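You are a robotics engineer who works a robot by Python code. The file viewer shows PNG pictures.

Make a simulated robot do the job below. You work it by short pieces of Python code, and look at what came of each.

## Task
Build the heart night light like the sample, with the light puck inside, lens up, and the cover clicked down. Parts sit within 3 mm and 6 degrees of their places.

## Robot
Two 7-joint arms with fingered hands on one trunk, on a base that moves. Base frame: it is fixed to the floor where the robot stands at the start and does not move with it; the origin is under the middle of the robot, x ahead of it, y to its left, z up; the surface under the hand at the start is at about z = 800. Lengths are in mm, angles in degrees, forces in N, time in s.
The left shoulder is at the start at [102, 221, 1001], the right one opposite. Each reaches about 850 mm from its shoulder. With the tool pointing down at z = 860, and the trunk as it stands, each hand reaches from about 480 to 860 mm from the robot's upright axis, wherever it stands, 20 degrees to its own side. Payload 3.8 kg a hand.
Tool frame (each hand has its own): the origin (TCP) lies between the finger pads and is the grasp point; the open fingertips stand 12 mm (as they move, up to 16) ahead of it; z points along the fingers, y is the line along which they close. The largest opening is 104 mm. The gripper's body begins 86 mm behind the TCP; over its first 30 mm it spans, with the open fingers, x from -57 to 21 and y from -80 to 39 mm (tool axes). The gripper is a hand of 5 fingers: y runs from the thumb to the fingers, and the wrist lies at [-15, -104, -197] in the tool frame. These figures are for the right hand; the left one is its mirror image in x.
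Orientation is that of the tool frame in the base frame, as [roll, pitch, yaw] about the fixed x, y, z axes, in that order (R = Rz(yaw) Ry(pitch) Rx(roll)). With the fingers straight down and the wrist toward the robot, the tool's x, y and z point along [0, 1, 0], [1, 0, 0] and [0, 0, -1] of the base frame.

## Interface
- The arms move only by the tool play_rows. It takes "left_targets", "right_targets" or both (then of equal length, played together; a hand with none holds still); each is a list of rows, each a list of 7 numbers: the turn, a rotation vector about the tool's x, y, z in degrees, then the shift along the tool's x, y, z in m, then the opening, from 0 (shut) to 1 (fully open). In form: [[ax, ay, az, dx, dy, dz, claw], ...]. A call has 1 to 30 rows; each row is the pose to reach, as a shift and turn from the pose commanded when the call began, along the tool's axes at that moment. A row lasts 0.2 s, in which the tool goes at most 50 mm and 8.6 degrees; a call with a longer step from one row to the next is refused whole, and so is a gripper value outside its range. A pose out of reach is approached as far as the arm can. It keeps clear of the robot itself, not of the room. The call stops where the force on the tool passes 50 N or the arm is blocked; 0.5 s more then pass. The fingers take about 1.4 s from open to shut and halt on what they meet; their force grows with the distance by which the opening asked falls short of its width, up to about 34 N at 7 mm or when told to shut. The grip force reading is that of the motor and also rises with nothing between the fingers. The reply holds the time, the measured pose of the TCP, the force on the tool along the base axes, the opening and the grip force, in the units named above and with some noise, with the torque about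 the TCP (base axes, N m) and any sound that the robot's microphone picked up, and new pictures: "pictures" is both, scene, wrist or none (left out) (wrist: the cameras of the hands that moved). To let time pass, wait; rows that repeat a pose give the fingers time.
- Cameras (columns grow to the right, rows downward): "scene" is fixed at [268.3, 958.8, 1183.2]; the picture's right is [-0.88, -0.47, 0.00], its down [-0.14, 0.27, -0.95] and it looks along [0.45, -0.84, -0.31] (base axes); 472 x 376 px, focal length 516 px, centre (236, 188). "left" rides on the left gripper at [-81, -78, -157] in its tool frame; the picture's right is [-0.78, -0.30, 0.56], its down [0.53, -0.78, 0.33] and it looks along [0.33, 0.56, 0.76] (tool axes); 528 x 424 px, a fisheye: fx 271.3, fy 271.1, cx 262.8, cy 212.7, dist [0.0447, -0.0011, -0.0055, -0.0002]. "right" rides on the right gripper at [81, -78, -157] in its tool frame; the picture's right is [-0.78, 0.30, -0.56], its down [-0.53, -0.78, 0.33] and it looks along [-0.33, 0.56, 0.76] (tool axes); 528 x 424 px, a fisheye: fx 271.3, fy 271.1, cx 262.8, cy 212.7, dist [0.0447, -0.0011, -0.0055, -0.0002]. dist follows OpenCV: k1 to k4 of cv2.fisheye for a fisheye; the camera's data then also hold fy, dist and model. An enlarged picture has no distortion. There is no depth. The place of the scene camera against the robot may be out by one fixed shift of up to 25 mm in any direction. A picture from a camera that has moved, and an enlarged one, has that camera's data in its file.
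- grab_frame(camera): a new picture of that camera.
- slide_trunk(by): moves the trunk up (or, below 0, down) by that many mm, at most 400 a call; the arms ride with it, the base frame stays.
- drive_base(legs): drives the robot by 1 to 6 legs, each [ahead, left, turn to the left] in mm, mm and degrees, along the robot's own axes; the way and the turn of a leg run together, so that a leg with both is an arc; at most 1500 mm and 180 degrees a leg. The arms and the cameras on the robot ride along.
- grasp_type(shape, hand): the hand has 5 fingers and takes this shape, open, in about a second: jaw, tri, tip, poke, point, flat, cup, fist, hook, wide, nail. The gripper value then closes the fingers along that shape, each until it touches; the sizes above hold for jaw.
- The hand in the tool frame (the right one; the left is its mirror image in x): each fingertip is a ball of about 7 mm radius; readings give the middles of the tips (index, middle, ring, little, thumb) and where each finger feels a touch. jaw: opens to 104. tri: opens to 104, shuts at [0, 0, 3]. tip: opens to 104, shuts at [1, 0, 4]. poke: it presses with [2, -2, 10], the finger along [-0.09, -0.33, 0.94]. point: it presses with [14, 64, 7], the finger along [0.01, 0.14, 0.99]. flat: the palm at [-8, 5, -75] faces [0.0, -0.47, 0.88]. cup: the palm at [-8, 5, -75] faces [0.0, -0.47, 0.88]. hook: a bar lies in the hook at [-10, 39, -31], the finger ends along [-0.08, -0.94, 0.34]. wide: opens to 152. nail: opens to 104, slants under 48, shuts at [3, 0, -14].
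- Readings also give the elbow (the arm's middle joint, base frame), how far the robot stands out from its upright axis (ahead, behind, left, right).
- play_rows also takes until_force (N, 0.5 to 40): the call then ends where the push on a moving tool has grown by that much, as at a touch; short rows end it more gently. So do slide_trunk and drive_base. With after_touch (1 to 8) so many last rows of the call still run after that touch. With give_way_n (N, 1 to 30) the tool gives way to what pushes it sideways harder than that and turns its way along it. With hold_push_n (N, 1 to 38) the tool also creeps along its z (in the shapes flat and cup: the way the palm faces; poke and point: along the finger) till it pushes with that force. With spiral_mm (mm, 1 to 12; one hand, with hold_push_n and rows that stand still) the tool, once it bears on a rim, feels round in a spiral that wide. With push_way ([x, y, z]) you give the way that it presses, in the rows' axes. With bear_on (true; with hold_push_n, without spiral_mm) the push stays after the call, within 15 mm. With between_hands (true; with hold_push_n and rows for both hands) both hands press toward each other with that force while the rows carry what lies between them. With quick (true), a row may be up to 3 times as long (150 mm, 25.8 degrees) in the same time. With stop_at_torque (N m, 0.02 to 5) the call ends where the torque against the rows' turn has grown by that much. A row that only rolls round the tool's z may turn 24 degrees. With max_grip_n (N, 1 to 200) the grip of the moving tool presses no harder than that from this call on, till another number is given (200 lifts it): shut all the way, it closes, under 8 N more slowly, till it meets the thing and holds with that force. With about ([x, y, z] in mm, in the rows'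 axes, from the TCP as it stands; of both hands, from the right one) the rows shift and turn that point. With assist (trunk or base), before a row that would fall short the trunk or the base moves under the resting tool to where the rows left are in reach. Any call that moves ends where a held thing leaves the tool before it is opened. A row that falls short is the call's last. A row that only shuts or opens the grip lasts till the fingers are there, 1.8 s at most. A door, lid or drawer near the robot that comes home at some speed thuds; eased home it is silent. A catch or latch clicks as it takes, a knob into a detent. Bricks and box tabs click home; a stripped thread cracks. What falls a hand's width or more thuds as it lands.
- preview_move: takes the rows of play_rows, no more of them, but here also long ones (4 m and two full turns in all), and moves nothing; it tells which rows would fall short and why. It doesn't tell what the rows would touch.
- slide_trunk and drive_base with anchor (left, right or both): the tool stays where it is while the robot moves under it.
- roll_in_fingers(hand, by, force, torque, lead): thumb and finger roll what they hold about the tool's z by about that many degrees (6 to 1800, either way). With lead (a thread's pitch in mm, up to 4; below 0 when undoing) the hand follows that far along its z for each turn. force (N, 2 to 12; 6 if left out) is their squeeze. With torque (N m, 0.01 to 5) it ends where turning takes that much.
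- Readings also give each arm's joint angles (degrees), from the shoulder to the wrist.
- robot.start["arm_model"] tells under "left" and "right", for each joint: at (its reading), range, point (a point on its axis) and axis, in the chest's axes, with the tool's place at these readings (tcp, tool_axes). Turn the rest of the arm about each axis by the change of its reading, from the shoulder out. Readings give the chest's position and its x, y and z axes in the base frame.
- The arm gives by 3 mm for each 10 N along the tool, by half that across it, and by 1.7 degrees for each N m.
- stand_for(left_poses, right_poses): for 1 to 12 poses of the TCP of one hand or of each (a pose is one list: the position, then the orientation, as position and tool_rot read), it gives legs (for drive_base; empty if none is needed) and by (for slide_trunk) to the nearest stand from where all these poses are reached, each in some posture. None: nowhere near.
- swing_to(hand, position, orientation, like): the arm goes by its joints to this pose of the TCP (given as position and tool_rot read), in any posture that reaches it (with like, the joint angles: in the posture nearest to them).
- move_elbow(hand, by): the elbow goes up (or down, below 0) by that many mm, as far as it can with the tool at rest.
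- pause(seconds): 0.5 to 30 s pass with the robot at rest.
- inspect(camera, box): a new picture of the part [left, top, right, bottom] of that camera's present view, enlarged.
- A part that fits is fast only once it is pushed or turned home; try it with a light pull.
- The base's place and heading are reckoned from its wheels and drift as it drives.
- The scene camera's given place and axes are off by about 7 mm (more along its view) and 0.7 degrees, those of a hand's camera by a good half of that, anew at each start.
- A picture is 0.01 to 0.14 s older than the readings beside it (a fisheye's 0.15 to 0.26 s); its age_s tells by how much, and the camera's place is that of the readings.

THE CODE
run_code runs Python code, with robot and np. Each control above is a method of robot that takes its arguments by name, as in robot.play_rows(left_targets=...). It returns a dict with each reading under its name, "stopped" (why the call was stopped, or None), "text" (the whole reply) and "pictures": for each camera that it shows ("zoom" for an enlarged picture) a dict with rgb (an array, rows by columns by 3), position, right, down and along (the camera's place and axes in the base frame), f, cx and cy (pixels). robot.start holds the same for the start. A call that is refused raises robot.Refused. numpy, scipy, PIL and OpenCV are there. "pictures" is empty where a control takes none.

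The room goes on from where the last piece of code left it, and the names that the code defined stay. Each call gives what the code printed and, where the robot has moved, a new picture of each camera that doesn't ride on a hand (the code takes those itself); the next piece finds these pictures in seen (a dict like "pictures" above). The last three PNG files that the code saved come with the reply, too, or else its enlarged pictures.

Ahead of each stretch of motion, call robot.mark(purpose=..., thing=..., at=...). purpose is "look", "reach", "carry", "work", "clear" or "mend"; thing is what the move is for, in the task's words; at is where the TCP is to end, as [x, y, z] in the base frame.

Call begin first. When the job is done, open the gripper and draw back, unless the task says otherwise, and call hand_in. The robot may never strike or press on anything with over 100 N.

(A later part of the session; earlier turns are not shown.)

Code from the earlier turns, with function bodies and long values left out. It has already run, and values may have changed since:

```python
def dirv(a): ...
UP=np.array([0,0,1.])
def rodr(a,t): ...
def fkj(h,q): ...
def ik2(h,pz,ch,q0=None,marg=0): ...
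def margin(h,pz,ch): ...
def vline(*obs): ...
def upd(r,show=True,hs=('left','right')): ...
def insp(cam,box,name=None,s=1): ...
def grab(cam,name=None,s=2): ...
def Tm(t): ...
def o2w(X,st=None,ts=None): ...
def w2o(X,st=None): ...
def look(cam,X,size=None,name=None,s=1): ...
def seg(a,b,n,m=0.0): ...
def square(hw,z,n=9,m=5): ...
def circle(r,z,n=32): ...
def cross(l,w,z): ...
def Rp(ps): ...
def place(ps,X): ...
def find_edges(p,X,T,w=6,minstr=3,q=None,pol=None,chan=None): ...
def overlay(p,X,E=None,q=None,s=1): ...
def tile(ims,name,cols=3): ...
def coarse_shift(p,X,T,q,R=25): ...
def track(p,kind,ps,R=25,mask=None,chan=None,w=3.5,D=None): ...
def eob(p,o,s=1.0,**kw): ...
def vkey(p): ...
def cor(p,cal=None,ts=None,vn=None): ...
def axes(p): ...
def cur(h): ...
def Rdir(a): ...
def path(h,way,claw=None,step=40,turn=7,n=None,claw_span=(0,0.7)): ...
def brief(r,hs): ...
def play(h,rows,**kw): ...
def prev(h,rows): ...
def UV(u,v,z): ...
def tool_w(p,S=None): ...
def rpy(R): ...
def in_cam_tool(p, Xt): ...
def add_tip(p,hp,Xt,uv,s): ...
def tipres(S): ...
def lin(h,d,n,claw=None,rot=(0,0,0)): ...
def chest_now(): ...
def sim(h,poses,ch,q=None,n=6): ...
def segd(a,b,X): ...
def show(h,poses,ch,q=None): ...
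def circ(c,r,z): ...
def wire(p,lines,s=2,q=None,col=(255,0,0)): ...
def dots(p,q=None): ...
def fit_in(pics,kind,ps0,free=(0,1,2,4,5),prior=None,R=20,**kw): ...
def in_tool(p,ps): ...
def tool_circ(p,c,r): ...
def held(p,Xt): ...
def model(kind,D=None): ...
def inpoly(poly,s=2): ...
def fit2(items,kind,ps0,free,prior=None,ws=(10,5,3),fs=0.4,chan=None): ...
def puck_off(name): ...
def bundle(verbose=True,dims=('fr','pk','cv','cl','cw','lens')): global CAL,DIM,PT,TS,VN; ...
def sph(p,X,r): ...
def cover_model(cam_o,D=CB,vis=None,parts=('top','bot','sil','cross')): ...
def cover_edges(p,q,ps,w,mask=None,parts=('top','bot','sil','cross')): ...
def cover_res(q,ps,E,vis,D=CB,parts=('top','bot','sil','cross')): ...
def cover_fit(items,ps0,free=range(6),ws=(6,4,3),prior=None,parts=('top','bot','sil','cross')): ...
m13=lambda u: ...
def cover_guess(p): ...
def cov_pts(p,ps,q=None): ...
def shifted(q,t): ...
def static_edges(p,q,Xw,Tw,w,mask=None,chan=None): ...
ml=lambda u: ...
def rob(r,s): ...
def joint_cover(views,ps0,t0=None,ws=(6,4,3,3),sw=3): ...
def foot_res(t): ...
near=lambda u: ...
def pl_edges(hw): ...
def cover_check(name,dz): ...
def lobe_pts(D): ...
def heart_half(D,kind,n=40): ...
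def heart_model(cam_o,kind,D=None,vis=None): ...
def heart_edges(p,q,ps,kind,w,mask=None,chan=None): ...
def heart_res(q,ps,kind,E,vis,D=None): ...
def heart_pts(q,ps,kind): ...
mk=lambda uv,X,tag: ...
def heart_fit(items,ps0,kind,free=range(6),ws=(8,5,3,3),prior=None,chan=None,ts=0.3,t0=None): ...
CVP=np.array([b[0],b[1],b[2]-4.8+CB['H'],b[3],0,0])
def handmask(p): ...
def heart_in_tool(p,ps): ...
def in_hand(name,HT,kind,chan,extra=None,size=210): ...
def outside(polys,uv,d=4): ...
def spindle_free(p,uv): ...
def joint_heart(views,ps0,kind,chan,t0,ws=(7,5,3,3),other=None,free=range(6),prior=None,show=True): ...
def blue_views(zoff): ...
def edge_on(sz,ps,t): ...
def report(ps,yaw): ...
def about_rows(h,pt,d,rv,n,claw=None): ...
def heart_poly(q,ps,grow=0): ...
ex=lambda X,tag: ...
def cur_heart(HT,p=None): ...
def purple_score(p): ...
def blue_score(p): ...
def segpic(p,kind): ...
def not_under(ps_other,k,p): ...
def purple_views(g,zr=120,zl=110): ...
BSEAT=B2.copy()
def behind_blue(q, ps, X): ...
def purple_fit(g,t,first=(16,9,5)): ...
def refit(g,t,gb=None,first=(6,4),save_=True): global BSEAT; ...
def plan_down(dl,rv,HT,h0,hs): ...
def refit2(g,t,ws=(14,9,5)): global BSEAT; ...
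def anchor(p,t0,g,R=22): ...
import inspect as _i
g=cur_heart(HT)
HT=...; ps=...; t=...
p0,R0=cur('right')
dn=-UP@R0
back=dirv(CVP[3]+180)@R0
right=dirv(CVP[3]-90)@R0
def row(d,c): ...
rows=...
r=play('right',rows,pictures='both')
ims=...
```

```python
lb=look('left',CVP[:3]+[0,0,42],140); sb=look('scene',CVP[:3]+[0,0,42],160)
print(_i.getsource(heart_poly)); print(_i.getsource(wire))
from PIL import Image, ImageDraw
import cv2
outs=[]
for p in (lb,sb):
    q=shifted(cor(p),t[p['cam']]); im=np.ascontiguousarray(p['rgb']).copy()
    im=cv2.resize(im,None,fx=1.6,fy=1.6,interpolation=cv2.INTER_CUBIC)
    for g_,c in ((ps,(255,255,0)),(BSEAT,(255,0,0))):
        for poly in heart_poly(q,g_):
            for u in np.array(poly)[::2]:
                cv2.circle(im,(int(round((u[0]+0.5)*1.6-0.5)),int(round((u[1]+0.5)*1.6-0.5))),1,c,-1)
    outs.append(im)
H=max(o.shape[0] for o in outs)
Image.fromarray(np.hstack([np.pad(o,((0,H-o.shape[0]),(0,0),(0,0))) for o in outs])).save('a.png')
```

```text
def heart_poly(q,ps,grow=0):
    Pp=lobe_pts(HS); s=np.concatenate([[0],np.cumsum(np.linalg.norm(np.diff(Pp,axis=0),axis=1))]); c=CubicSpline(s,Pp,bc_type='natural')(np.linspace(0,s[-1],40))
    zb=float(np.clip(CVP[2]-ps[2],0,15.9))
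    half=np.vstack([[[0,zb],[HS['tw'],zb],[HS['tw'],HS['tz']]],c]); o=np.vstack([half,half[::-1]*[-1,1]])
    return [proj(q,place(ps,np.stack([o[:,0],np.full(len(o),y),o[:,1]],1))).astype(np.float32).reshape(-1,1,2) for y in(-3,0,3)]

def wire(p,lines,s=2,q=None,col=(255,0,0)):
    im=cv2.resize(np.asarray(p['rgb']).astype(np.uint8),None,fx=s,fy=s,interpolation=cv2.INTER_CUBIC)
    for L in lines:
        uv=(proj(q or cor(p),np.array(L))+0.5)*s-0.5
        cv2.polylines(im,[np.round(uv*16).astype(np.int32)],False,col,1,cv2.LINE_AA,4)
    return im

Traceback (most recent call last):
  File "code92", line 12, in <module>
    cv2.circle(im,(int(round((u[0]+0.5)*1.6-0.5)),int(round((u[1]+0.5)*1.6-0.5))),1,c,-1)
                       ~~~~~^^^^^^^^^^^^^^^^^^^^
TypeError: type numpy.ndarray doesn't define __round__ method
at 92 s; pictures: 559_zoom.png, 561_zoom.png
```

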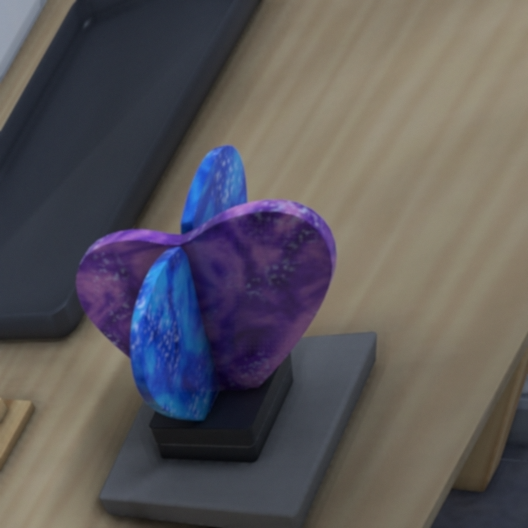

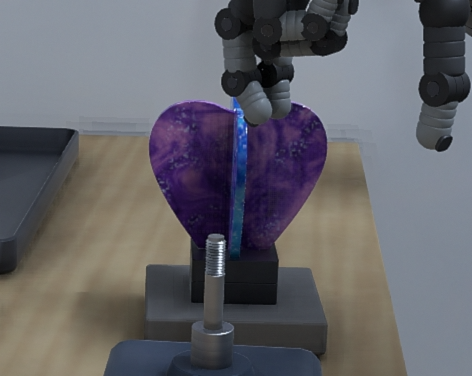

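```python
outs=[]
for p in (lb,sb):
    q=shifted(cor(p),t[p['cam']]); im=cv2.resize(np.asarray(p['rgb']).astype(np.uint8),None,fx=1.8,fy=1.8,interpolation=cv2.INTER_CUBIC)
    for g_,c in ((ps,(255,255,0)),(BSEAT,(255,0,0))):
        polys=heart_poly(q,g_)
        for poly in (polys[0],polys[2]):
            for u in poly.reshape(-1,2)[::2]:
                cv2.circle(im,(int(round((u[0]+0.5)*1.8-0.5)),int(round((u[1]+0.5)*1.8-0.5))),1,c,-1)
    outs.append(im)
H=max(o.shape[0] for o in outs)
Image.fromarray(np.hstack([np.pad(o,((0,H-o.shape[0]),(0,0),(0,0))) for o in outs])).save('a.png')
```

```text
at 92 s; pictures: a.png
```

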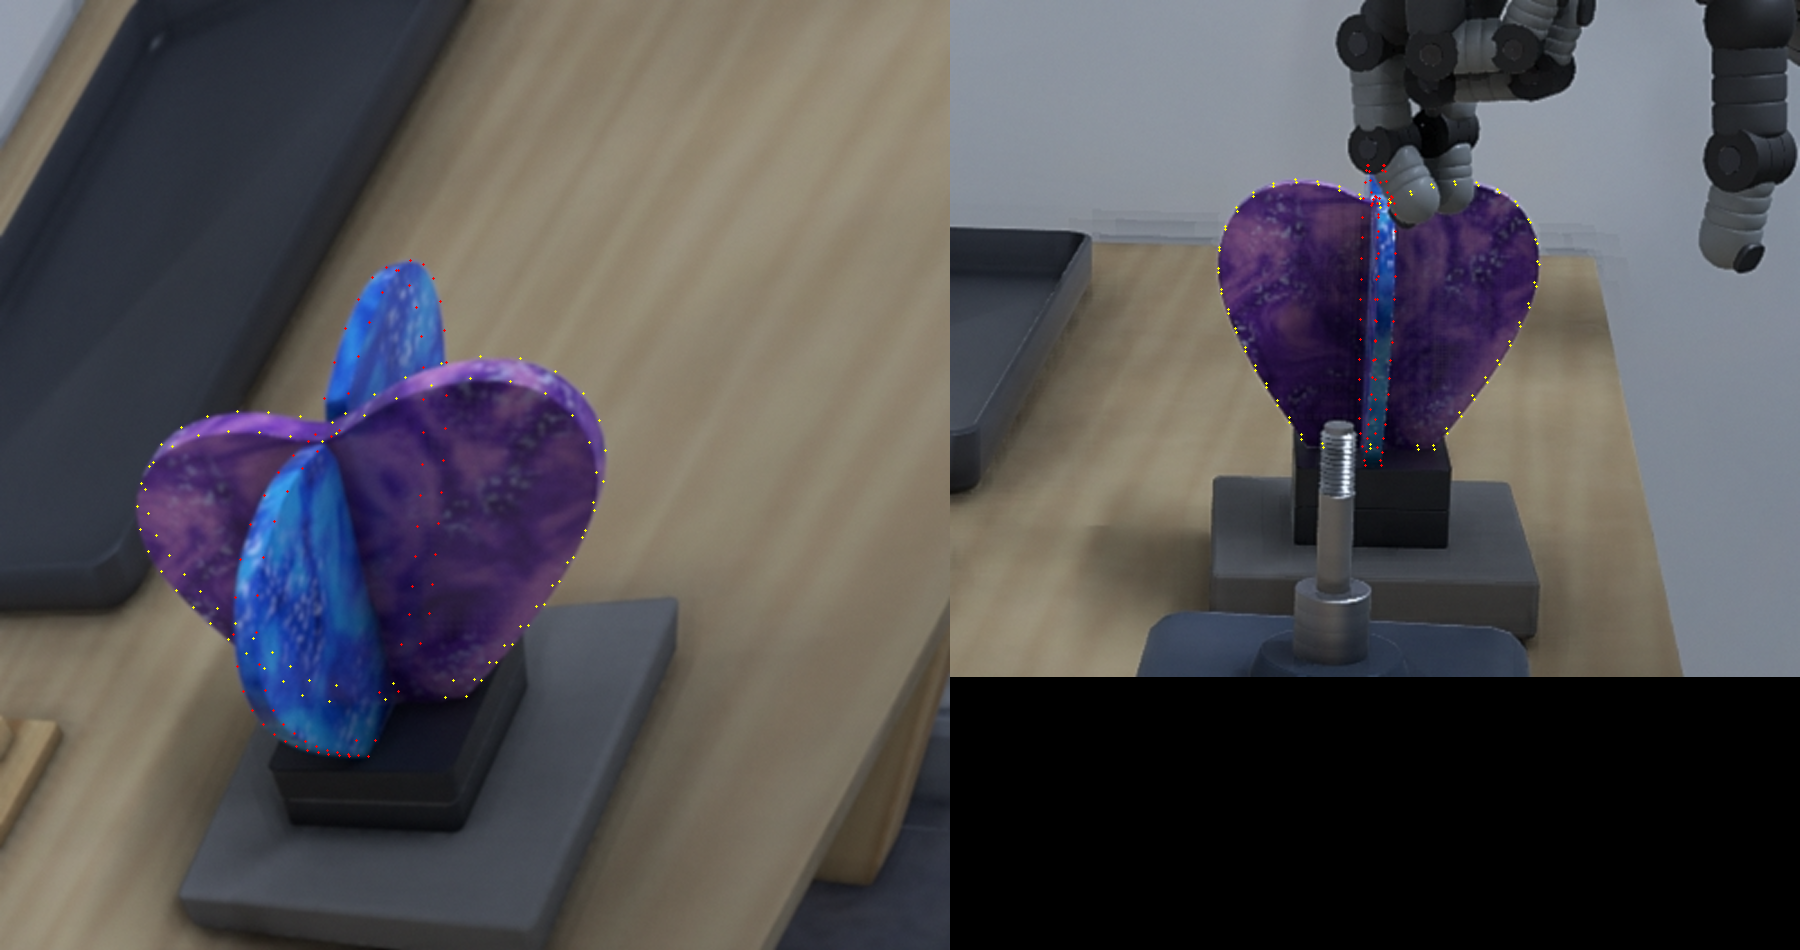

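Request:
hand_in()

```text
Handed in.
```

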